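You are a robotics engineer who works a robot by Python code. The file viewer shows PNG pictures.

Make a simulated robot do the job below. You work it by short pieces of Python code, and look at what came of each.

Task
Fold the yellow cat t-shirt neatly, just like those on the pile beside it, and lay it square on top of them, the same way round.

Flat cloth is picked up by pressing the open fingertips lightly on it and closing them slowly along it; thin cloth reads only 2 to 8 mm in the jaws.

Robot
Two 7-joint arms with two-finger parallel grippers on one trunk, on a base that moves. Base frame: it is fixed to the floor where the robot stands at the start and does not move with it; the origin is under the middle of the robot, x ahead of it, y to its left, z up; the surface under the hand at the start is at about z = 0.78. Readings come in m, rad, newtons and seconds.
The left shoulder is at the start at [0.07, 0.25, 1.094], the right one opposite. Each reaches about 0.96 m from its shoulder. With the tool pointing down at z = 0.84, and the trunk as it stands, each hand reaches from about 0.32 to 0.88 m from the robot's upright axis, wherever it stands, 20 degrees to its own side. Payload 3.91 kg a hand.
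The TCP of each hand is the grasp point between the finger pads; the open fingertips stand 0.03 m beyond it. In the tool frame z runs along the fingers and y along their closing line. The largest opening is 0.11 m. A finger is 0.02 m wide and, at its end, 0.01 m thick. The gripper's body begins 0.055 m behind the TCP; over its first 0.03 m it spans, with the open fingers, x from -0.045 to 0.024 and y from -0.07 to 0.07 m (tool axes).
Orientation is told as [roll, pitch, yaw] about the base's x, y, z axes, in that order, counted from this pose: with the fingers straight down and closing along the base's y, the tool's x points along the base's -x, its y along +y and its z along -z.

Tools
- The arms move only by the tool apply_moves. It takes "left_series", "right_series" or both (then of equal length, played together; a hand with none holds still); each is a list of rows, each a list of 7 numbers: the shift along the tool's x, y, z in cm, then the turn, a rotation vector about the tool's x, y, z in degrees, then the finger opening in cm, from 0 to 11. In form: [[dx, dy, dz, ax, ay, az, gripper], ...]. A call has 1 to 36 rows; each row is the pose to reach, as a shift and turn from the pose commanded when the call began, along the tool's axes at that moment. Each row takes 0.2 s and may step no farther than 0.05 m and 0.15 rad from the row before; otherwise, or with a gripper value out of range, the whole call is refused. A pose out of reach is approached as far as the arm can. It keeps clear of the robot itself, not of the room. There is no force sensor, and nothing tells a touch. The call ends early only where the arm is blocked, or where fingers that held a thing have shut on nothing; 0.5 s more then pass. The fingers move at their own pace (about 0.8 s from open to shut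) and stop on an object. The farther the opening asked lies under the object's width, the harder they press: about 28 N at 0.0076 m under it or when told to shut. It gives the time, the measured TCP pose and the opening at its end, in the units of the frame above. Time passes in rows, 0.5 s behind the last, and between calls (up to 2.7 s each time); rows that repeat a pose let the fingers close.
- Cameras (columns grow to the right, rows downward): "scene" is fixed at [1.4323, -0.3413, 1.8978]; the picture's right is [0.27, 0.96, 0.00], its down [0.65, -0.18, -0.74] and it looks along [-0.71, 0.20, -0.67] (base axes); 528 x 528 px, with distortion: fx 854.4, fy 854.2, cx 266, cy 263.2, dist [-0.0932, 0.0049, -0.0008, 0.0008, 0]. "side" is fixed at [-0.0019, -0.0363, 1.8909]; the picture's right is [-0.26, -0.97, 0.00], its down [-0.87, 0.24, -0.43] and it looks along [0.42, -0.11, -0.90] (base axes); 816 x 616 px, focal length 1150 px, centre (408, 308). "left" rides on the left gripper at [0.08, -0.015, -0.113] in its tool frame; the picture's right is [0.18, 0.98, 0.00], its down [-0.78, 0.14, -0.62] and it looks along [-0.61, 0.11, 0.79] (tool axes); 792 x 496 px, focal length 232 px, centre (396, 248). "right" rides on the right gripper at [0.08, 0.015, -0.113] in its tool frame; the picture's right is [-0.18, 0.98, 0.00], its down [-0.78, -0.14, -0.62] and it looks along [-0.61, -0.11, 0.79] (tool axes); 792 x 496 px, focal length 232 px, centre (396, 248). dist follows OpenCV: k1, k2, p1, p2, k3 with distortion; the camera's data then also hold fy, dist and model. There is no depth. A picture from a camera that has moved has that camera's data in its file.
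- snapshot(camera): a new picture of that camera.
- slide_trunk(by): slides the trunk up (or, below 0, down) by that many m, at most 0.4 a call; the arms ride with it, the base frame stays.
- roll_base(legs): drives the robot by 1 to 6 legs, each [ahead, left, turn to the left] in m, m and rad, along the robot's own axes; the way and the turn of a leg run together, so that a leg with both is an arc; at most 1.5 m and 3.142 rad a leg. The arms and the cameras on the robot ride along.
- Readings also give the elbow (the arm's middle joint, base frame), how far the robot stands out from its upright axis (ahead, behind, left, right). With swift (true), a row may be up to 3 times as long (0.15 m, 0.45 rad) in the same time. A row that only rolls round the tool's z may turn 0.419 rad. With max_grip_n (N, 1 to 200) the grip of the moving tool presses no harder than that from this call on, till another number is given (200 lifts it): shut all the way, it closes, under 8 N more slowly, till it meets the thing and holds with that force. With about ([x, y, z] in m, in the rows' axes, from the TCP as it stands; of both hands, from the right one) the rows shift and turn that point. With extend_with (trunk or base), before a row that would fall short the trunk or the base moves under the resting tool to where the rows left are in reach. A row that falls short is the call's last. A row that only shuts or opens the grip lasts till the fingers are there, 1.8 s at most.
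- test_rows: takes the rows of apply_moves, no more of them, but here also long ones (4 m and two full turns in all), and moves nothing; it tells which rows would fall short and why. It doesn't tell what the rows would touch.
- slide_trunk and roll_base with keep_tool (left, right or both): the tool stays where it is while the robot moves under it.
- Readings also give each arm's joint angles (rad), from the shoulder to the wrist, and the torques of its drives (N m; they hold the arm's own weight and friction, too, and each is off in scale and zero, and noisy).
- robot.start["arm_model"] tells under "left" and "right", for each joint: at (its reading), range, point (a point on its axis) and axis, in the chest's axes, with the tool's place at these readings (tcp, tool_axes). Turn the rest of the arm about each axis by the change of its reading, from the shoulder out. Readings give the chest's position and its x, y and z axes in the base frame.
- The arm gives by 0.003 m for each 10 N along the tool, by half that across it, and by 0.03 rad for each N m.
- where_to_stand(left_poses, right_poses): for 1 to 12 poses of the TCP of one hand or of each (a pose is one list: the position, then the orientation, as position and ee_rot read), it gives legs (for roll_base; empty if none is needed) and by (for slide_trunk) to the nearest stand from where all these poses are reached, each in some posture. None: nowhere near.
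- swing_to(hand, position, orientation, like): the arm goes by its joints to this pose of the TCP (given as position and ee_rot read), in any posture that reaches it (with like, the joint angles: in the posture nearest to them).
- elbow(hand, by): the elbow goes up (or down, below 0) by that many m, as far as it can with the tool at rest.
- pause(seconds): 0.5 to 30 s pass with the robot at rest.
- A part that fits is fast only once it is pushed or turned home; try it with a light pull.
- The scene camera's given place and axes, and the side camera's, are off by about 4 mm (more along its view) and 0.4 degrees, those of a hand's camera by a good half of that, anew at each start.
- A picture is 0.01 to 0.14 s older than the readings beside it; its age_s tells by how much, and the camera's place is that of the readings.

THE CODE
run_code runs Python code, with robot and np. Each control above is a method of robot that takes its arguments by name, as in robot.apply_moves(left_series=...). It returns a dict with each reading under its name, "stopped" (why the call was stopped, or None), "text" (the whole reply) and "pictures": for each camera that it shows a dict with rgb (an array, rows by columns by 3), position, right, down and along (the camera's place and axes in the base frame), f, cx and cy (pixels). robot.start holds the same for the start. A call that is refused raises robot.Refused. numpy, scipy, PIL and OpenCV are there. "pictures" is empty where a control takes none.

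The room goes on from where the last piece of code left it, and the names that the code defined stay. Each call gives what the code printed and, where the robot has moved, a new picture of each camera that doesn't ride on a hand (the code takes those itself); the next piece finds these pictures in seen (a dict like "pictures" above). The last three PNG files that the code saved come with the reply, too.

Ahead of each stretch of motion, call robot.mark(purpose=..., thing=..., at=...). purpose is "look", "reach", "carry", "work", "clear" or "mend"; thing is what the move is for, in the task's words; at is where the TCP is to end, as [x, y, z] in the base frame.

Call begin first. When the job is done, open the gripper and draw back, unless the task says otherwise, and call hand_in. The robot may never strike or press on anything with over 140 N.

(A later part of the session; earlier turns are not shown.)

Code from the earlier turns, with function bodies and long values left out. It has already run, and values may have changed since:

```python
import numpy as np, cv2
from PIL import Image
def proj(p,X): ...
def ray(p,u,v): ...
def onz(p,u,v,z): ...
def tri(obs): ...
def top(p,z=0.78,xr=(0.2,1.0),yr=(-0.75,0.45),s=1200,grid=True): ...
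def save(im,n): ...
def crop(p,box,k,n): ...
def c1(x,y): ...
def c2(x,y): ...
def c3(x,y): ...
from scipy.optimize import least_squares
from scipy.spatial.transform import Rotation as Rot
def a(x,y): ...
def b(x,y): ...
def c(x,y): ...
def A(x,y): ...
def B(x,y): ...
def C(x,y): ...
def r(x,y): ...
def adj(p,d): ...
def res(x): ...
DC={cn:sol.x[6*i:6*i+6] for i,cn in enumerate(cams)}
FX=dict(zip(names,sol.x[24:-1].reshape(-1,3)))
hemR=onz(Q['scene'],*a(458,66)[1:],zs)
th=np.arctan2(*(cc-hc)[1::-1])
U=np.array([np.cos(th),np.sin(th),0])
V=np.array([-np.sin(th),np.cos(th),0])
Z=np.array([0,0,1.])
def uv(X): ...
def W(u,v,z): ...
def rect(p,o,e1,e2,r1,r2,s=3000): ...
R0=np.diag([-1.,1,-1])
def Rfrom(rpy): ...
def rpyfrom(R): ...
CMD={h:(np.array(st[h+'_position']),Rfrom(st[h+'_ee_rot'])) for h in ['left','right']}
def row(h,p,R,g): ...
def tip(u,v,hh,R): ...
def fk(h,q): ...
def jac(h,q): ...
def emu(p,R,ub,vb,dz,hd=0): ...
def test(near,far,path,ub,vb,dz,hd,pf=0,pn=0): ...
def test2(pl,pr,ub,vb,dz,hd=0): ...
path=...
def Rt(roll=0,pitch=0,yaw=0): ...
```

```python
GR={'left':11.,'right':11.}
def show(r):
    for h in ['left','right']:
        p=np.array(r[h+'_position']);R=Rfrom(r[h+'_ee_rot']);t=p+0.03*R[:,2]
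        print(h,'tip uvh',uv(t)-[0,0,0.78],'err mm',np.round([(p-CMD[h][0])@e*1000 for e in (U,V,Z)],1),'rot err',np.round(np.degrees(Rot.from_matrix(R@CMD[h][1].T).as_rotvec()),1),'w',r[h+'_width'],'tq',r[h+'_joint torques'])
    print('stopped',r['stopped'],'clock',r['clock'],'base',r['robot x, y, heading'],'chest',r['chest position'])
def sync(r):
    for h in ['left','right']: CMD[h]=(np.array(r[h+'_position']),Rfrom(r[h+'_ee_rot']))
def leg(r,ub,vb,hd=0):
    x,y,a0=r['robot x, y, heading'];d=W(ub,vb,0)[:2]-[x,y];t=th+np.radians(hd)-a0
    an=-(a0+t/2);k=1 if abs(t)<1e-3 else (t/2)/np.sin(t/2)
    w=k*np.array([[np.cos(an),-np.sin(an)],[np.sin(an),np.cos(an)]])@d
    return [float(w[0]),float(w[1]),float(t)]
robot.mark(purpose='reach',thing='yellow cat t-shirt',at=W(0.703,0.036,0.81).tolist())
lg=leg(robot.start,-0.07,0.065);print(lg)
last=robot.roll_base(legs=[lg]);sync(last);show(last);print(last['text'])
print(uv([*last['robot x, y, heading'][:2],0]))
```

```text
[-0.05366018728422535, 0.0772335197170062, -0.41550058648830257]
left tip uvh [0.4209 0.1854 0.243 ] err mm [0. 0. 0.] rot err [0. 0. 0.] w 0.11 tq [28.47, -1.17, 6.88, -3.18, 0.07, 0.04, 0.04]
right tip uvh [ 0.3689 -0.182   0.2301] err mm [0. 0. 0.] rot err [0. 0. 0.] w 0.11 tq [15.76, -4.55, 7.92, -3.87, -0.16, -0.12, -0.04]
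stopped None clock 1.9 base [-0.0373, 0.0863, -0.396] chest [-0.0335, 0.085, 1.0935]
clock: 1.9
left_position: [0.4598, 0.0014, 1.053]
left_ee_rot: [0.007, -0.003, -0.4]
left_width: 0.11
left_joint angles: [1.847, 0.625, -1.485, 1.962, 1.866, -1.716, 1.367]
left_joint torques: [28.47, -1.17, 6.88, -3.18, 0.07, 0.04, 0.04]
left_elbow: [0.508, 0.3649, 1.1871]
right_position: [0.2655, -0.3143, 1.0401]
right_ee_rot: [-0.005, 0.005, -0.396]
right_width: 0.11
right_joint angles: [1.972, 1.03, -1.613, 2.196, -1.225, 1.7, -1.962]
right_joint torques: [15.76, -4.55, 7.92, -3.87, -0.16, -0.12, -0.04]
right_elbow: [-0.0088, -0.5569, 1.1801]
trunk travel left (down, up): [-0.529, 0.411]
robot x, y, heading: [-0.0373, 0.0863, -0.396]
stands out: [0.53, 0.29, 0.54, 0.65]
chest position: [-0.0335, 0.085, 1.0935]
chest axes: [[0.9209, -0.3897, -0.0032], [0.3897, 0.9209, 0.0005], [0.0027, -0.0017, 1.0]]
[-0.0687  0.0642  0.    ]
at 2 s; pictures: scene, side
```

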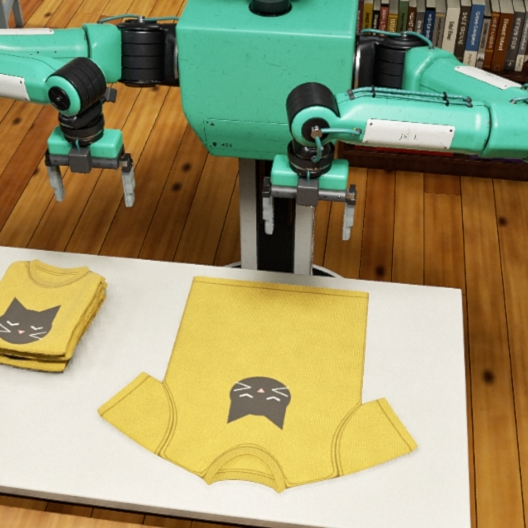

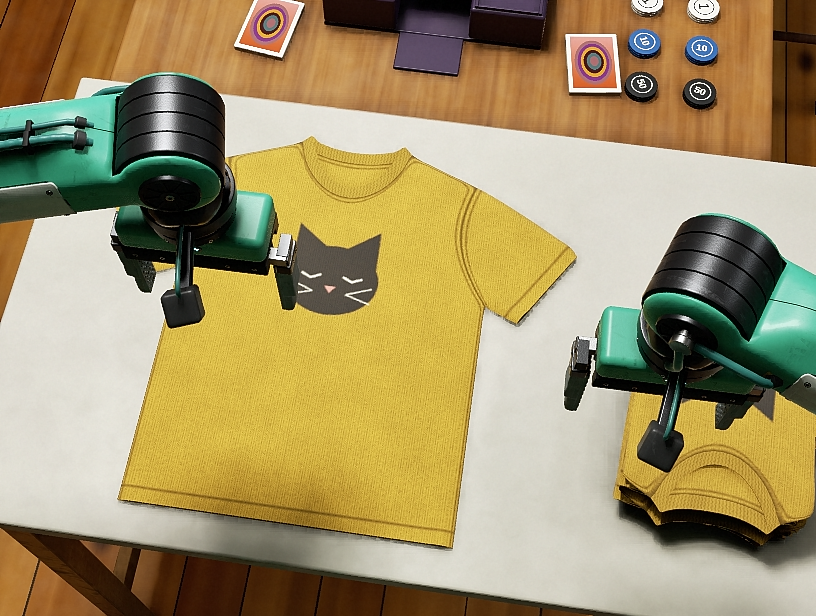

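```python
from scipy.interpolate import CubicSpline, PchipInterpolator
def state(h):
    p,R=CMD[h];t=p+0.03*R[:,2]
    Rb=Rot.from_rotvec(Z*th).as_matrix()
    e=Rot.from_matrix(Rb.T@R@R0.T).as_euler('XYZ',degrees=True)
    return np.array([t@U,t@V,t[2]-0.78,*e,GR[h]])
def pose(s):
    R=Rt(*s[3:6]);return tip(s[0],s[1],s[2],R),R
def plan(h,wps,n,ts=None,ease=0.7):
    w=np.array([state(h)]+[list(x) for x in wps],float)
    if ts is None:
        d=np.linalg.norm(np.diff(w[:,:3],axis=0),axis=1)+np.linalg.norm(np.diff(w[:,3:6],axis=0),axis=1)*0.002+1e-4
        ts=np.r_[0,np.cumsum(d)]/d.sum()
    else: ts=np.r_[0,ts]/ts[-1]
    f=PchipInterpolator(ts,w);x=np.arange(1,n+1)/n
    x=(1-ease)*x+ease*(1-np.cos(np.pi*x))/2
    return f(x)
def mkrows(h,ss): return [[float(x) for x in row(h,*pose(s),float(np.clip(s[6],0,11)))] for s in ss]
def play(L=None,R=None,dry=False,quiet=False,**kw):
    global last
    ser={h+'_series':mkrows(h,s) for h,s in [('left',L),('right',R)] if s is not None}
    t=robot.test_rows(**ser)['text']
    if dry or 'every row is in reach' not in t:
        print('TEST',t); return None
    last=robot.apply_moves(**ser,**kw)
    for h,s in [('left',L),('right',R)]:
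        if s is not None: CMD[h]=pose(s[-1]);GR[h]=float(s[-1][6])
    if not quiet: show(last)
    if last['stopped']: print(last['text'])
    return last
def snap(c):
    p=robot.snapshot(camera=c)['pictures'][c]
    return adj(p,DC[c]) if c in ('scene','side') else p
def topuv(p,z=0.781,ur=(0.22,0.8),vr=(-0.45,0.48),s=1500,grid=True):
    im=rect(p,Z*z,U,V,ur,vr,s)
    if grid:
        ov=im.copy()
        for x in np.arange(np.ceil(ur[0]*20)/20,ur[1],0.05):
            r_=int(round((ur[1]-x)*s)); cv2.line(ov,(0,r_),(im.shape[1],r_),(0,0,255),1)
            for I in (im,ov): cv2.putText(I,f'{x:.2f}',(2,r_-2),0,0.45,(255,0,0),1)
        for y in np.arange(np.ceil(vr[0]*20)/20,vr[1],0.05):
            c_=int(round((vr[1]-y)*s)); cv2.line(ov,(c_,0),(c_,im.shape[0]),(0,0,255),1)
            for I in (im,ov): cv2.putText(I,f'{y:.2f}',(c_+2,12),0,0.45,(255,0,0),1)
        im=cv2.addWeighted(im,0.75,ov,0.25,0)
    return im
print(state('left'),state('right'))
PF,PN=-15,7
L=plan('left',[(0.62,0.07,0.13,0,-10,0,6),(0.702,0.036,0.03,0,PF,0,4.5)],14)
R=plan('right',[(0.32,-0.02,0.13,0,5,0,6),(0.304,0.036,0.03,0,PN,0,4.5)],14)
play(L,R)
HL,HR=snap('left'),snap('right')
save(np.vstack([HL['rgb'],HR['rgb']]),'c1.png')
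save(np.hstack([topuv(HL,ur=(0.6,0.8),vr=(-0.08,0.2),s=2500),topuv(HR,ur=(0.23,0.43),vr=(-0.08,0.2),s=2500)]),'c2.png')
```

```text
[ 0.42094425  0.1854073   0.24300087  0.40302241 -0.16725933  0.66012494
 11.        ] [ 0.36890416 -0.18201902  0.23010075 -0.2908884   0.28200045  0.88955024
 11.        ]
left tip uvh [0.7016 0.0372 0.0314] err mm [-0.4  1.1  1.4] rot err [0.1 0.1 0. ] w 0.0461 tq [39.55, -0.37, 6.1, -0.48, -0.1, 0.07, 0.11]
right tip uvh [0.3028 0.0367 0.0302] err mm [-1.1  0.7  0.2] rot err [0.  0.1 0.1] w 0.044 tq [20.79, -0.83, 8.64, -0.41, -0.08, -0.1, 0.03]
stopped None clock 5.9 base [-0.0373, 0.0862, -0.396] chest [-0.0321, 0.0847, 1.0898]
Traceback (most recent call last):
  File "code13", line 54, in <module>
    save(np.hstack([topuv(HL,ur=(0.6,0.8),vr=(-0.08,0.2),s=2500),topuv(HR,ur=(0.23,0.43),vr=(-0.08,0.2),s=2500)]),'c2.png')
         ~~~~~~~~~^^^^^^^^^^^^^^^^^^^^^^^^^^^^^^^^^^^^^^^^^^^^^^^^^^^^^^^^^^^^^^^^^^^^^^^^^^^^^^^^^^^^^^^^^^^^^^^
ValueError: all the input array dimensions except for the concatenation axis must match exactly, but along dimension 0, the array at index 0 has size 501 and the array at index 1 has size 500
at 6 s; pictures: scene, side, c1.png
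```

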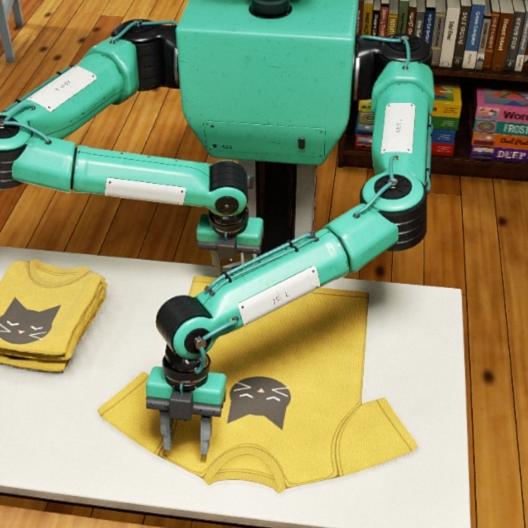

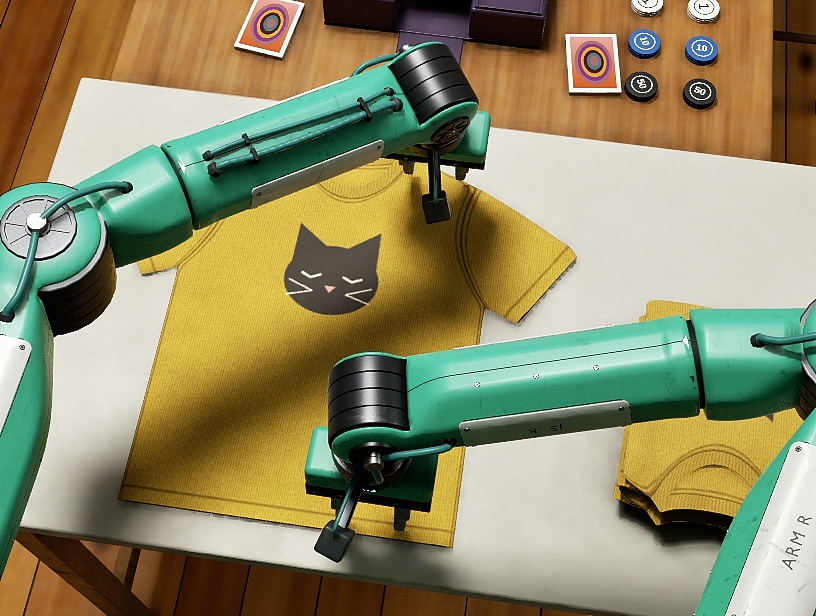

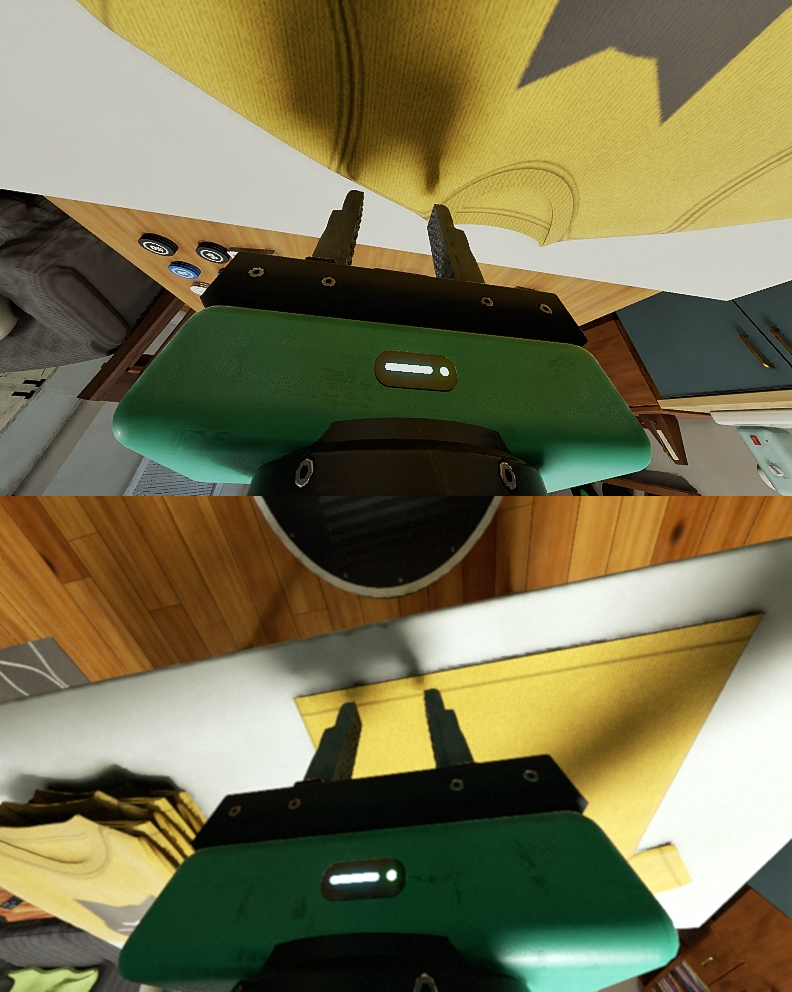

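```python
def hs(*ims):
    H=min(i.shape[0] for i in ims); return np.hstack([i[:H] for i in ims])
save(hs(topuv(HL,ur=(0.58,0.78),vr=(-0.08,0.2),s=2500),topuv(HR,ur=(0.23,0.43),vr=(-0.08,0.32),s=2500)),'c2.png')
crop(HL,(250,40,700,280),3,'c1.png');crop(HR,(0,90,792,460),2,'c3.png')
```

```text
at 6 s; pictures: c2.png, c1.png, c3.png
```

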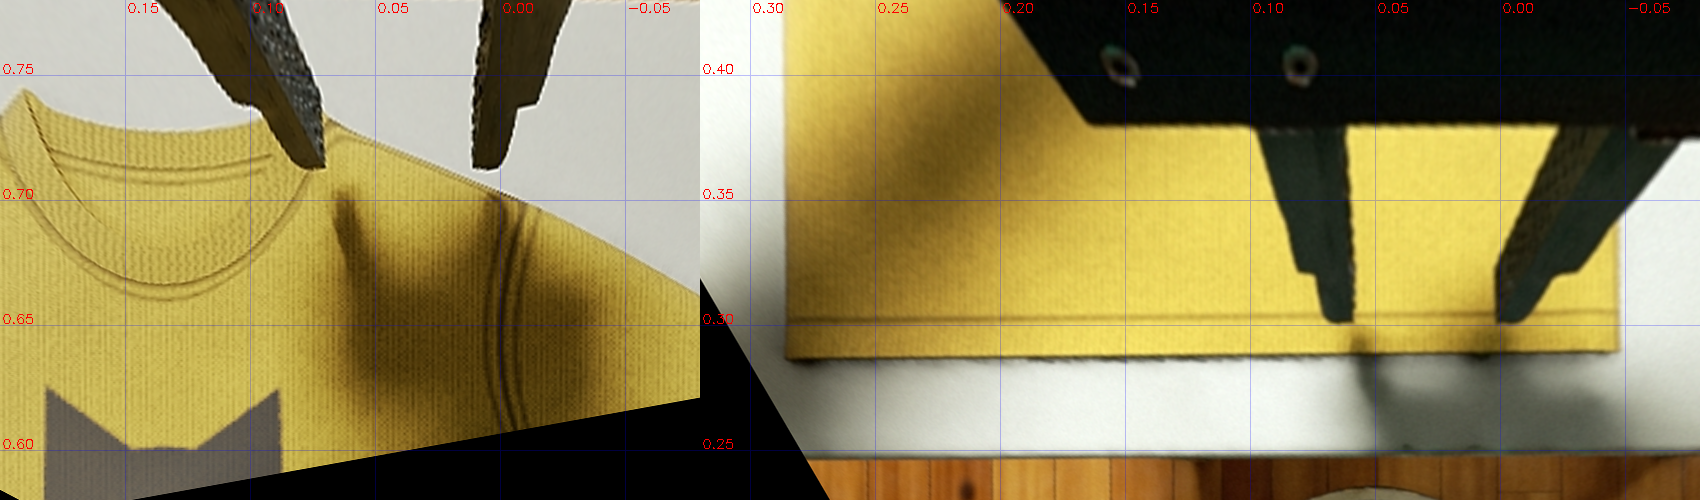

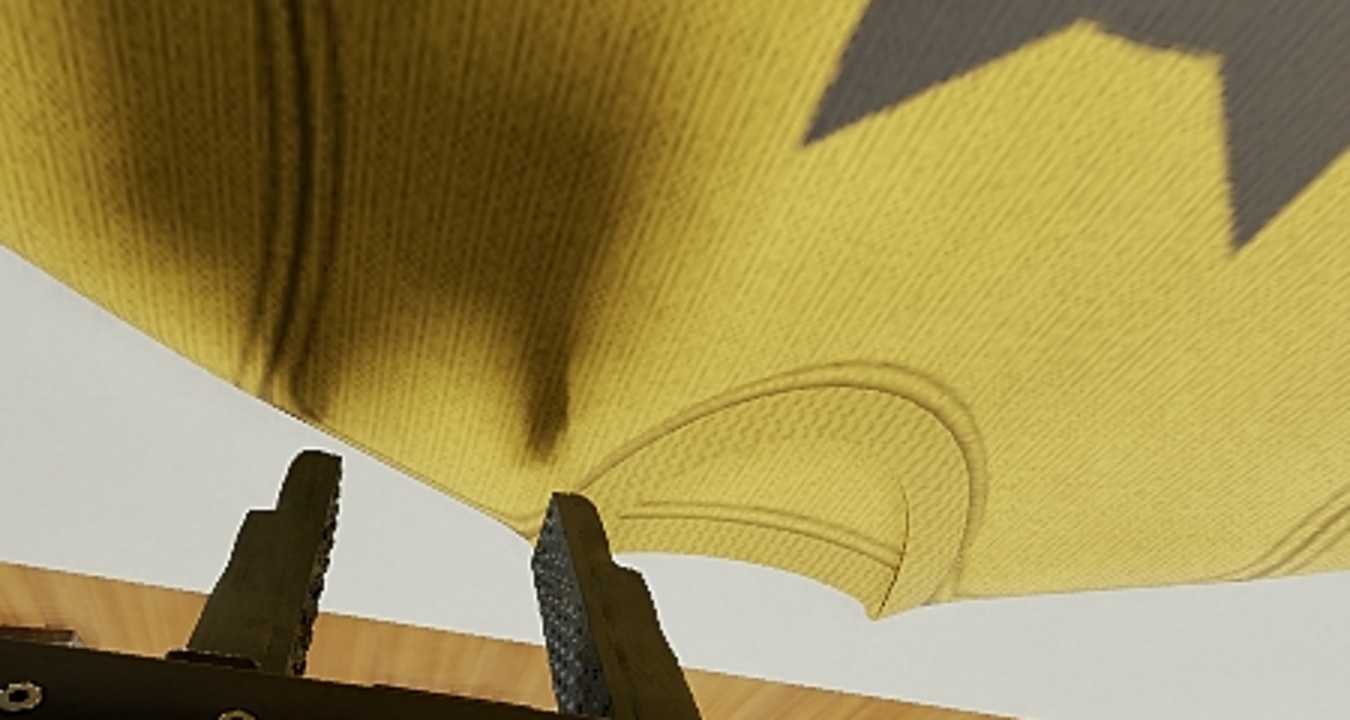

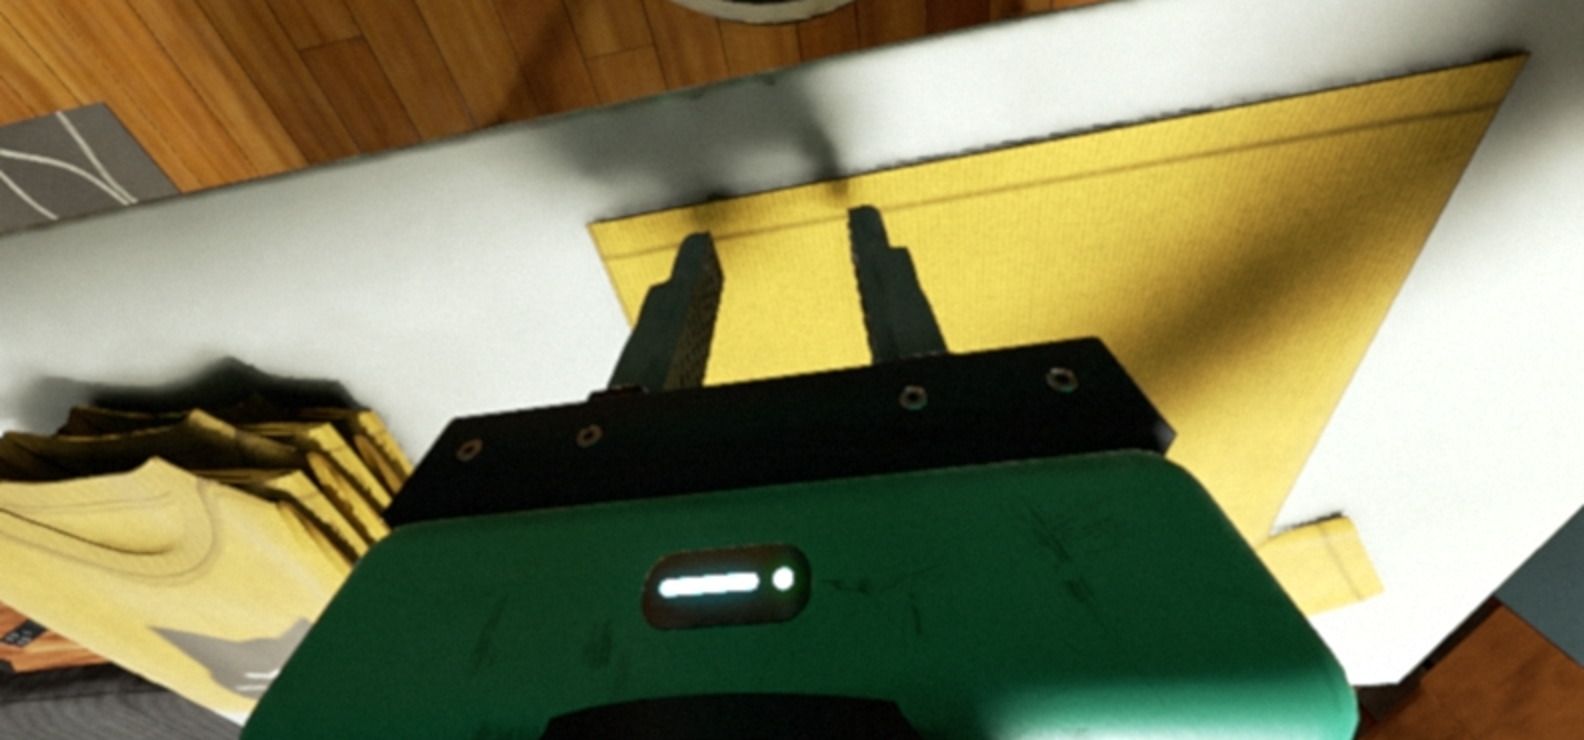

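```python
def handfit(p,h,feats,tips,r):
    pp=np.array(r[h+'_position']);R=Rfrom(r[h+'_ee_rot']);w=r[h+'_width']
    T=[pp+R@np.array([0.009,s*w/2,0.03]) for s in (-1,1)]
    def f(x):
        q=adj(p,x[:6]); o=list(x[:3]/0.002)+list(x[3:6]/0.005)+list(x[6:9]/0.006)+list(x[9:]/0.007)
        for Ti,t in zip(T,tips): o+=list((proj(q,Ti)-t)/1.5)
        Rr_=Rot.from_rotvec(x[9:]).as_matrix()
        for X,t in feats: o+=list((proj(q,Rr_.T@(X-pp-x[6:9])+pp)-t)/1.0)
        return np.array(o)
    s=least_squares(f,np.zeros(12)); print(h,'cost',s.cost,'true-told uvz mm',np.round([s.x[6:9]@e*1000 for e in (U,V,Z)],1),'cam',np.round(s.x[:6],4),np.round(s.x[9:],4))
    return s.x
cl=lambda x,y:np.array([250+x/3-.5,40+y/3-.5]); cr=lambda x,y:np.array([x/2-.5,90+y/2-.5])
shR=W(0.6978,0.2532-0.2691,0.780)
xl=handfit(HL,'left',[(FX['earR'],cl(804,148)),(FX['earL'],cl(1236,253)),(FX['colL'],cl(877,620)),(shR,cl(250,392)),(FX['shL'],cl(1255,581))],[cl(342,455),cl(553,492)],last)
xr=handfit(HR,'right',[(hemR,cr(587,224)),(FX['hemL'],cr(1529,52)),(FX['pitL'],cr(1268,538)),(FX['slL_lo'],cr(1351,515)),(FX['slL_hi'],cr(1385,592))],[cr(710,232),cr(850,207)],last)
```

```text
left cost 10.685186873713542 true-told uvz mm [-2.4 -4.2 -4.9] cam [ 0.0025 -0.0007  0.0005 -0.0052 -0.0007  0.0009] [-0.0089  0.0031  0.0017]
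right cost 10.1646179707952 true-told uvz mm [-3.   4.2 -1. ] cam [ 0.0035  0.0001 -0.0012  0.0028 -0.0022 -0.002 ] [ 0.0044  0.0019 -0.0052]
at 6 s; pictures: none, as the robot has not moved
```

```python
def force(r,r0,h):
    J=jac(h,r[h+'_joint angles'])[:3,:4]
    d=(np.array(r[h+'_joint torques'])-np.array(r0[h+'_joint torques']))[:4]
    return np.round(-np.linalg.lstsq(J.T,d,rcond=None)[0],1)
free=last
L=plan('left',[(0.703,0.040,0.004,0,PF,0,4.5)],4);R=plan('right',[(0.305,0.032,0.000,0,PN,0,4.5)],4)
play(L,R);print([force(last,free,h) for h in CMD])
def hands(n='c1.png'):
    global HL,HR
    HL,HR=snap('left'),snap('right')
    a_=[np.array(Image.fromarray(p['rgb']).crop((200,40,600,300)).resize((1000,650),Image.BICUBIC)) for p in (HL,HR)]
    save(np.vstack(a_),n)
hands()
```

```text
left tip uvh [0.7021 0.0408 0.0054] err mm [-0.9  0.7  1.4] rot err [ 0.1  0.1 -0.1] w 0.0451 tq [39.07, -0.68, 5.88, -0.25, 0.0, 0.04, 0.1]
right tip uvh [0.3041 0.0324 0.0014] err mm [-0.8  0.4  1.4] rot err [0.  0.1 0.2] w 0.044 tq [19.72, -0.22, 7.28, 0.13, -0.11, 0.02, -0.03]
stopped None clock 7.4 base [-0.0373, 0.0863, -0.396] chest [-0.0322, 0.0848, 1.0947]
[array([0.5, 0.2, 0.6]), array([1.3, 2.7, 2. ])]
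at 7 s; pictures: scene, side, c1.png
```

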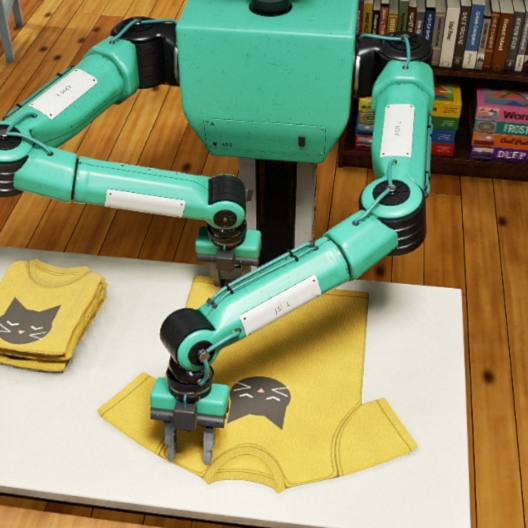

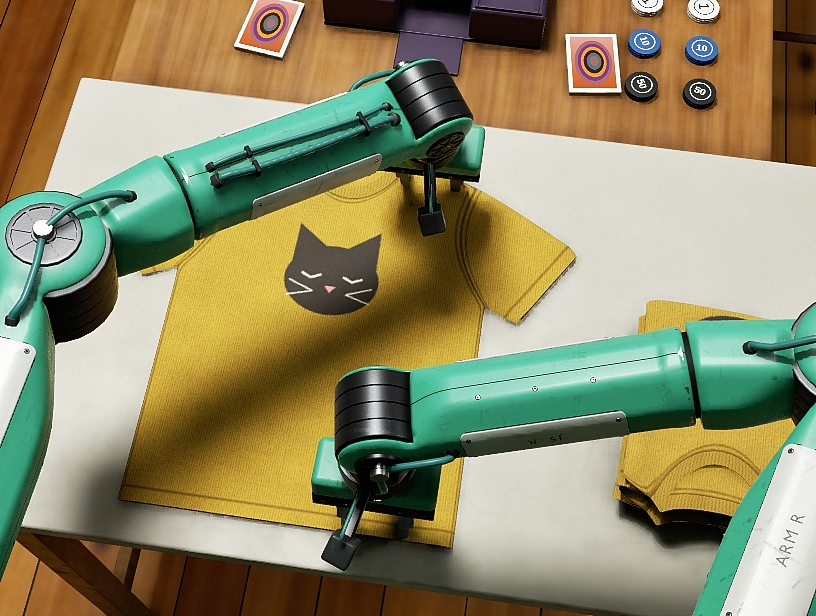

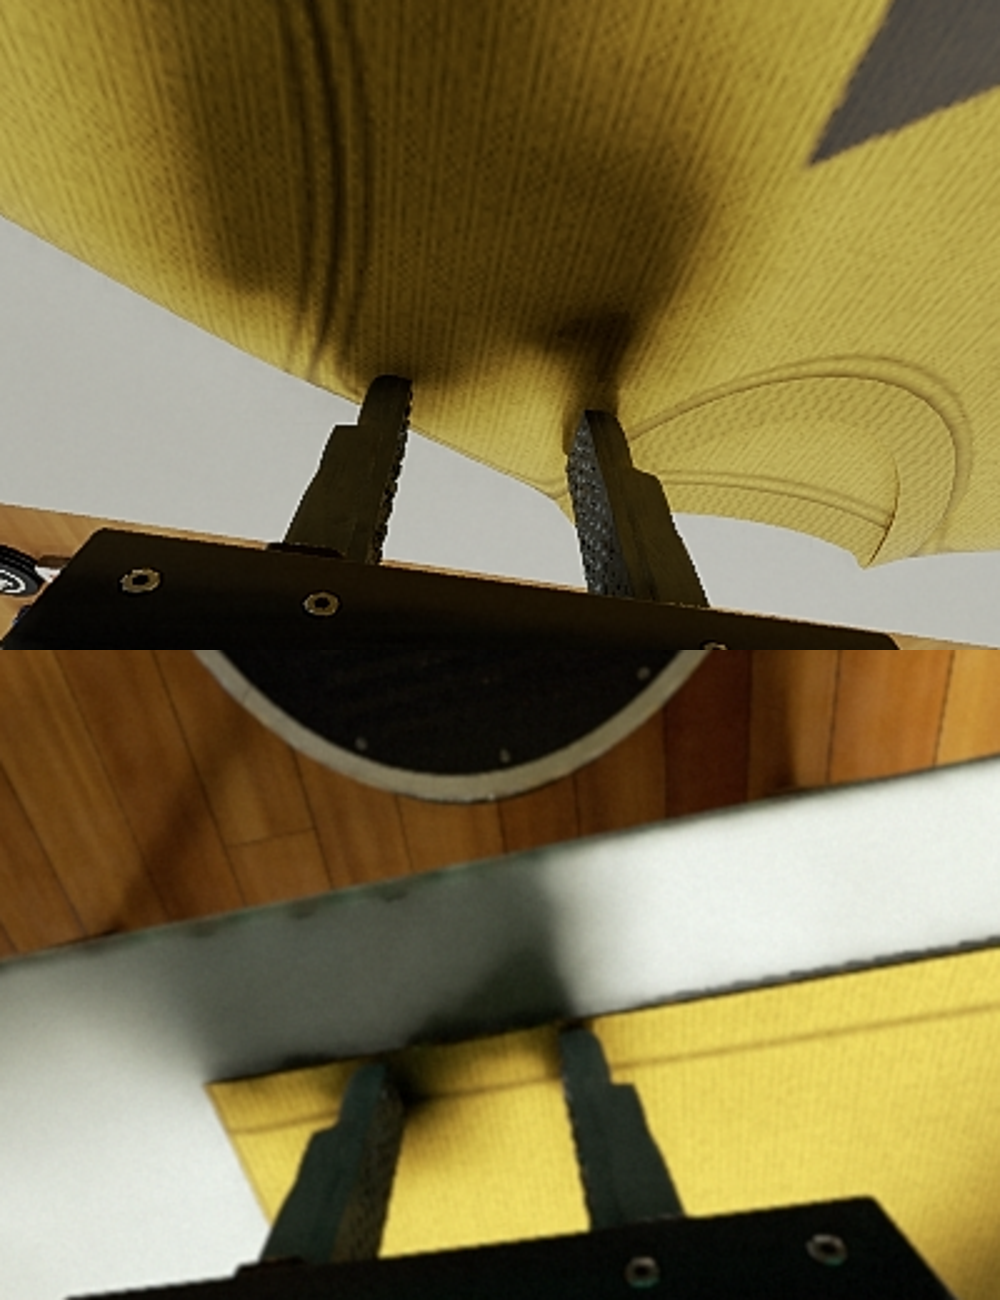

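```python
L=plan('left',[(0.702,0.040,0.000,0,PF,0,4.5)],2);R=plan('right',[(0.306,0.032,-0.0025,0,PN,0,4.5)],2)
play(L,R);print([force(last,free,h) for h in CMD])
hands()
```

```text
left tip uvh [0.7014 0.0405 0.0046] err mm [-0.6  0.4  4.6] rot err [ 0.2 -0.  -0.1] w 0.0451 tq [33.5, -0.38, 4.61, -0.4, 0.28, -0.05, 0.08]
right tip uvh [0.3043 0.0324 0.0012] err mm [-1.6  0.5  3.7] rot err [-0.1  0.1  0.2] w 0.044 tq [19.29, -0.45, 5.8, -1.16, -0.44, 0.12, -0.1]
stopped None clock 8.2 base [-0.0373, 0.0863, -0.396] chest [-0.0329, 0.0852, 1.0947]
[array([-1.6,  1.3,  8.9]), array([-1.1,  1.6,  7. ])]
at 8 s; pictures: scene, side, c1.png
```

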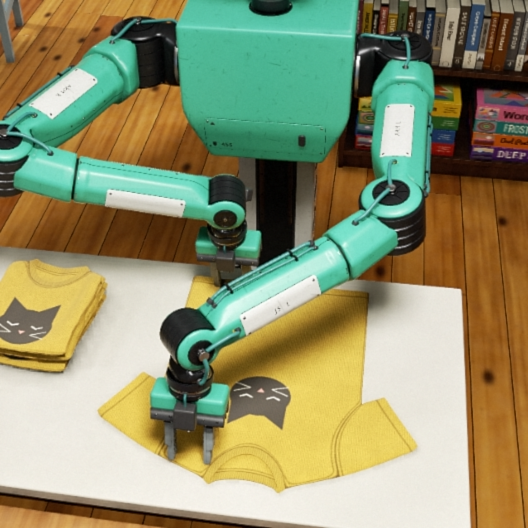

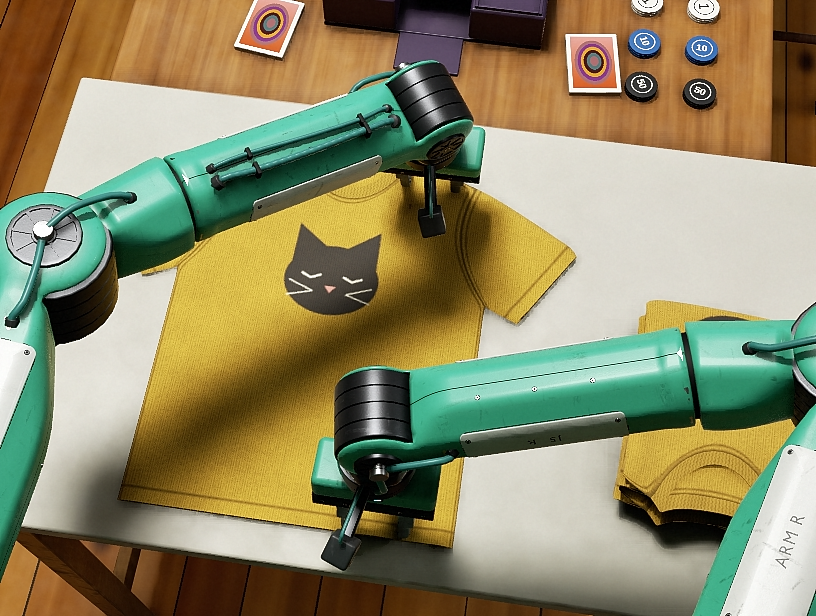

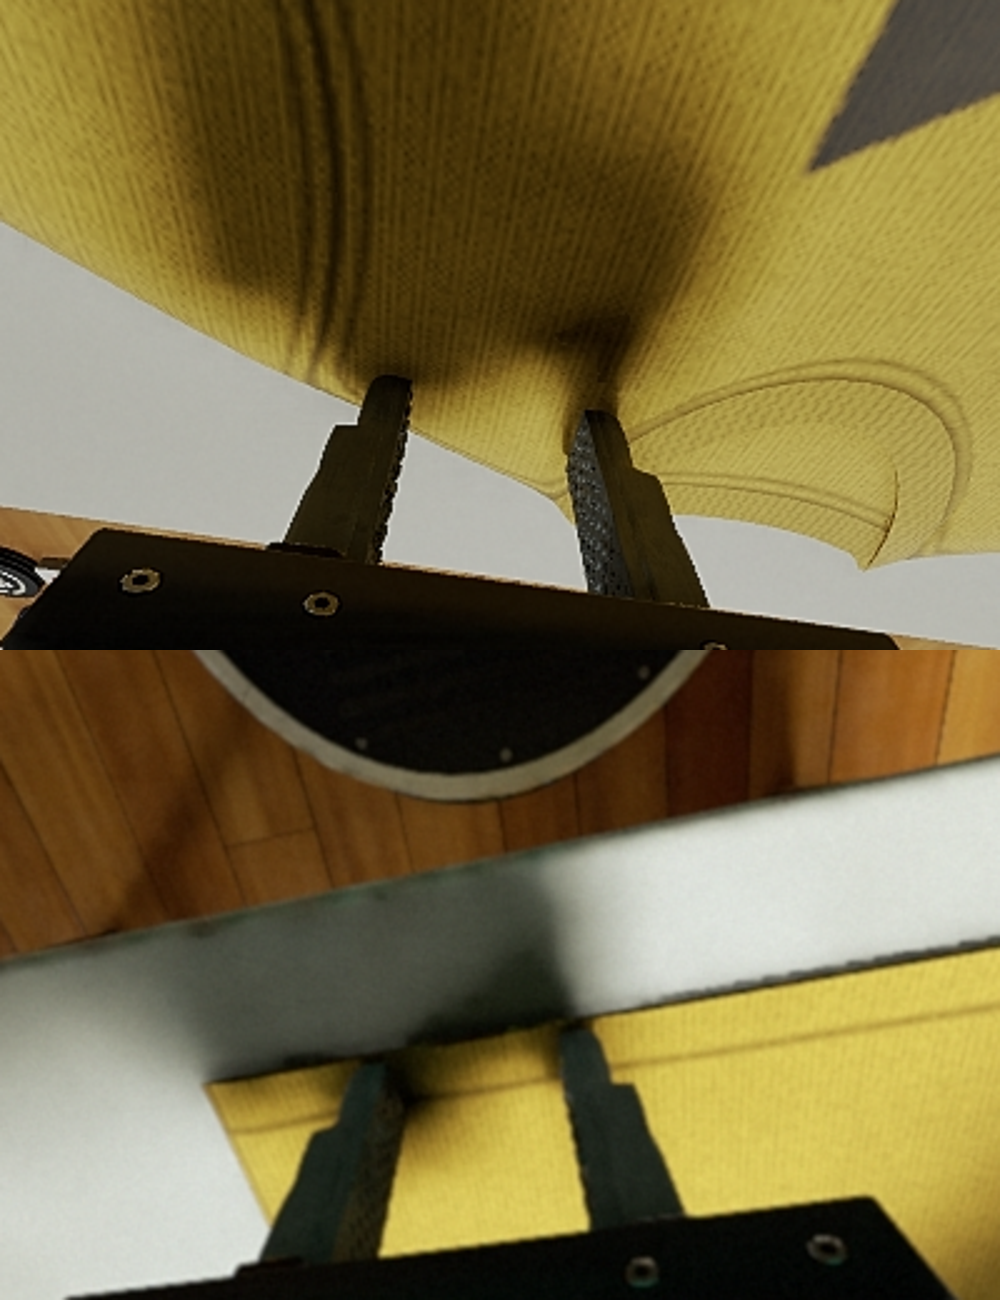

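```python
def grip(h,gs):
    s=state(h); return np.array([[*s[:6],g] for g in gs])
gs=[3.9,3.3,2.7,2.1,1.5,0.8,0,0]
play(grip('left',gs),grip('right',gs));print([force(last,free,h) for h in CMD])
hands()
```

```text
left tip uvh [0.7014 0.0406 0.0048] err mm [-0.8  0.6  4.7] rot err [-0.  -0.3  0. ] w 0.0037 tq [34.26, -1.53, 4.75, 0.18, 0.24, 0.22, 0.12]
right tip uvh [0.3049 0.0324 0.0013] err mm [-1.2  0.4  3.8] rot err [ 0.  -0.2  0.2] w 0.0078 tq [17.81, -1.33, 6.21, 0.01, -0.09, -0.43, 0.04]
stopped None clock 16.0 base [-0.0373, 0.0862, -0.396] chest [-0.0328, 0.0851, 1.0946]
[array([-0.6,  2.3,  7.6]), array([ 2. , -0.4,  7.6])]
at 16 s; pictures: scene, side, c1.png
```

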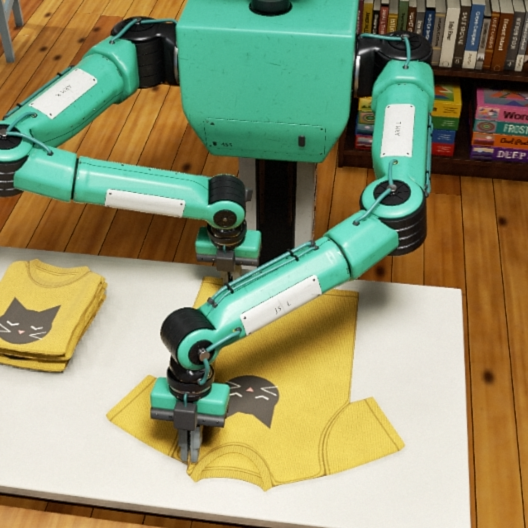

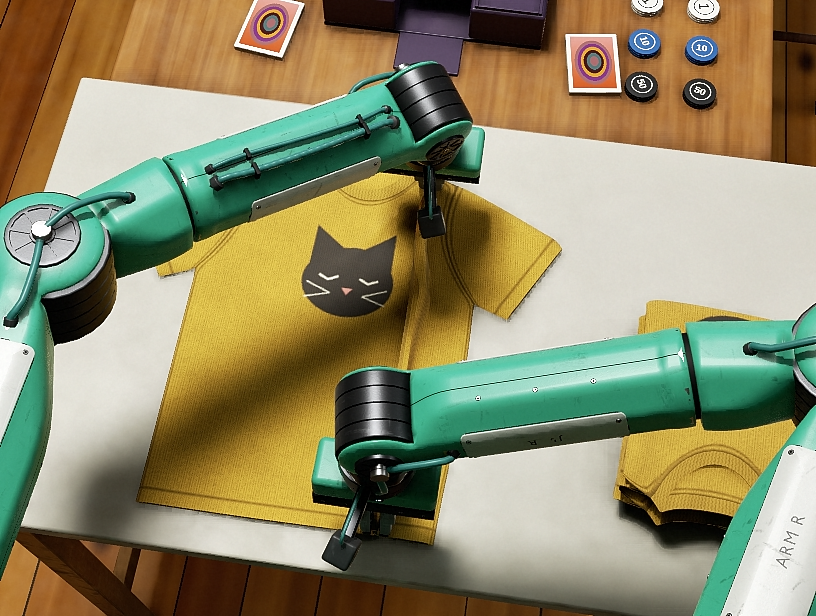

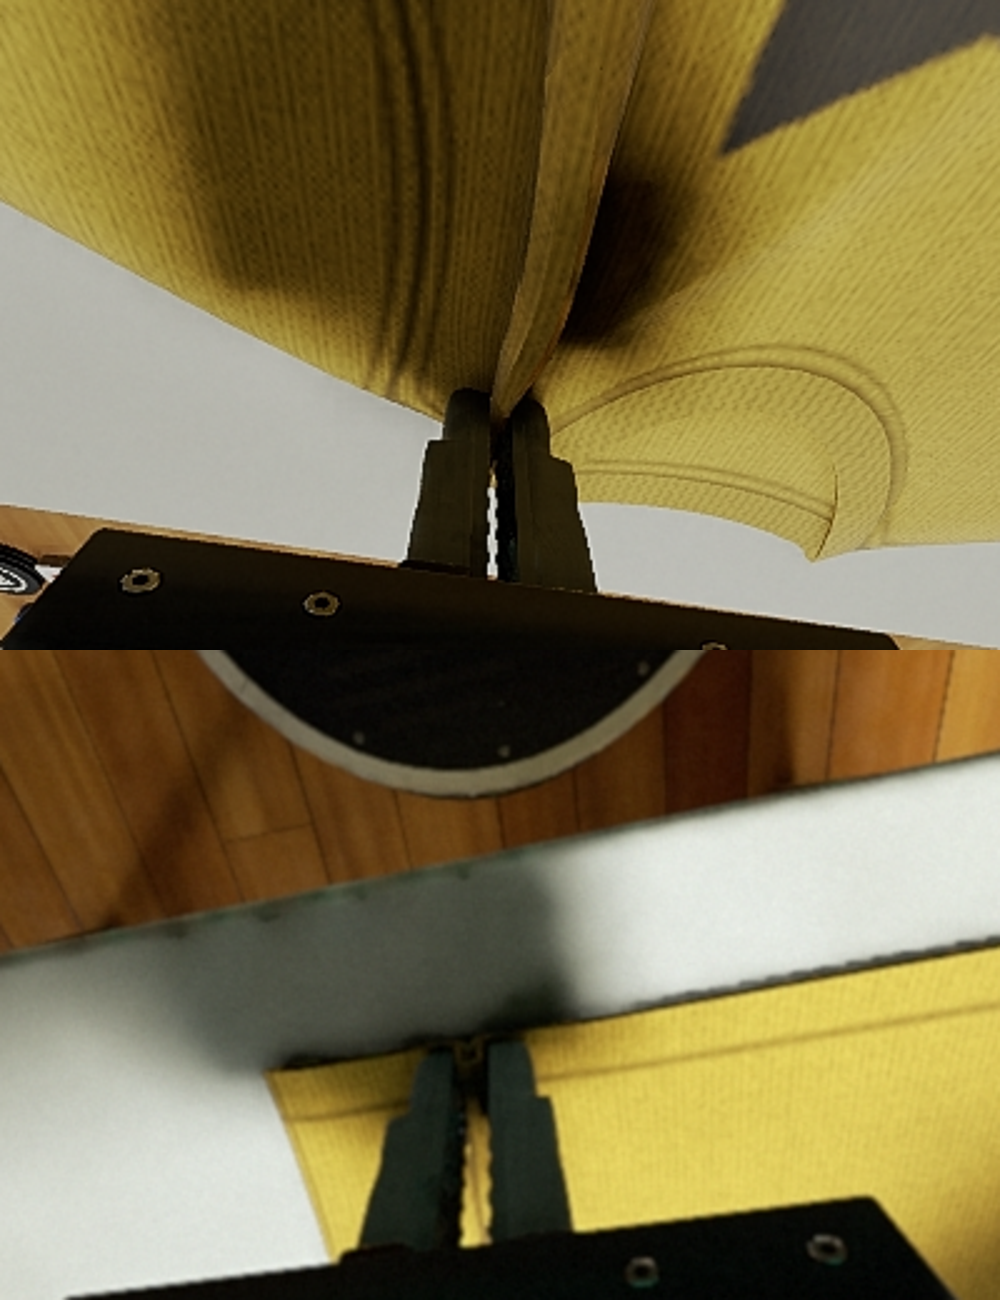

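```python
OFF={'left':np.array([0.002,0.004,0.004,0,0,0,0]),'right':np.array([0.003,-0.004,0.001,0,0,0,0])}
def both(pts,n,ul=0.7005,ur=0.3025,ts=None,ease=0.7,pf=None,pn=None):
    L=plan('left',[np.array([ul,v,hh,ro,PF,0,g])+OFF['left'] for v,hh,ro,g in pts],n,ts,ease)
    R=plan('right',[np.array([ur,v,hh,ro,PN,0,g])+OFF['right'] for v,hh,ro,g in pts],n,ts,ease)
    return L,R
robot.mark(purpose='work',thing='yellow cat t-shirt',at=W(0.7,-0.02,0.99).tolist())
play(*both([(0.033,0.04,0,0),(-0.01,0.19,-15,0)],10))
hands()
```

```text
left tip uvh [ 0.7014 -0.0052  0.1949] err mm [-1.3  0.8  0.8] rot err [-0.1 -0.3  0.1] w 0.0037 tq [40.31, 0.69, 6.52, -0.26, -0.05, 0.36, 0.14]
right tip uvh [ 0.3052 -0.0136  0.1919] err mm [-0.2  0.5  0.8] rot err [-0.1  0.1  0.1] w 0.0036 tq [20.12, -0.47, 8.1, -3.71, 0.06, 0.23, 0.02]
stopped None clock 18.4 base [-0.0373, 0.0862, -0.396] chest [-0.032, 0.0847, 1.0943]
at 19 s; pictures: scene, side, c1.png
```

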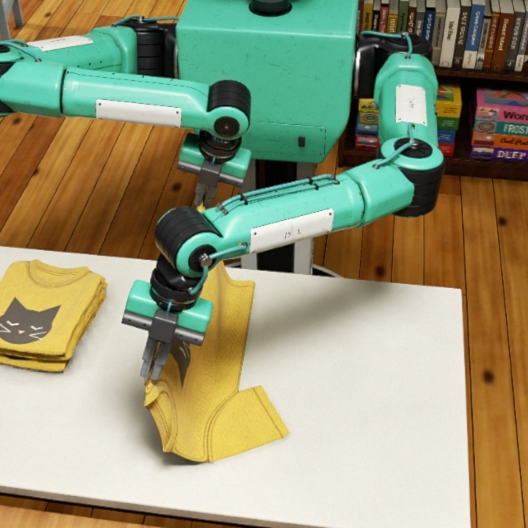

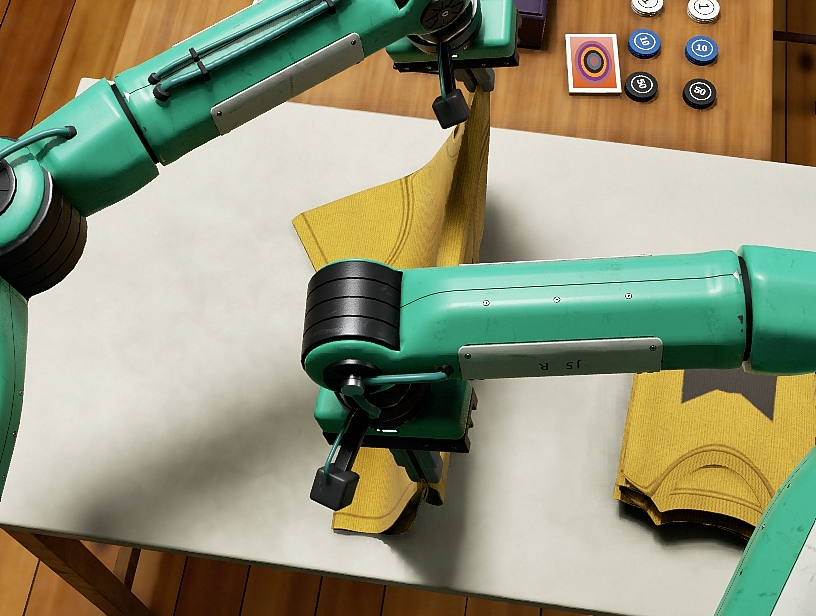

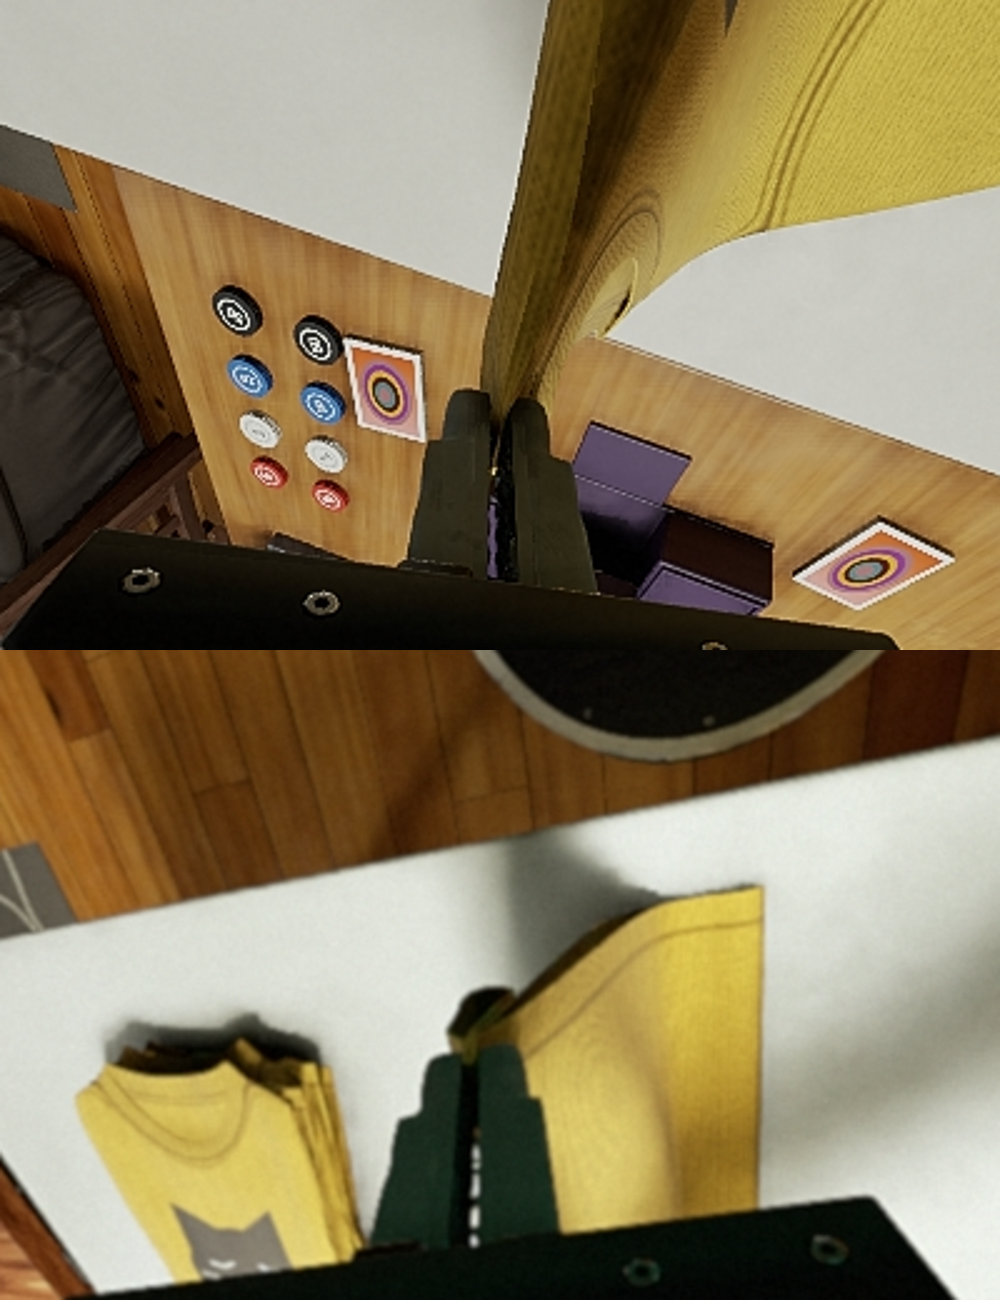

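```python
D1=snap('side');S1=snap('scene')
crop(D1,(310,420,480,560),7,'c1.png');crop(HR,(340,110,540,250),7,'c2.png');crop(S1,(120,170,310,480),4,'c3.png')
```

```text
at 19 s; pictures: c1.png, c2.png, c3.png
```

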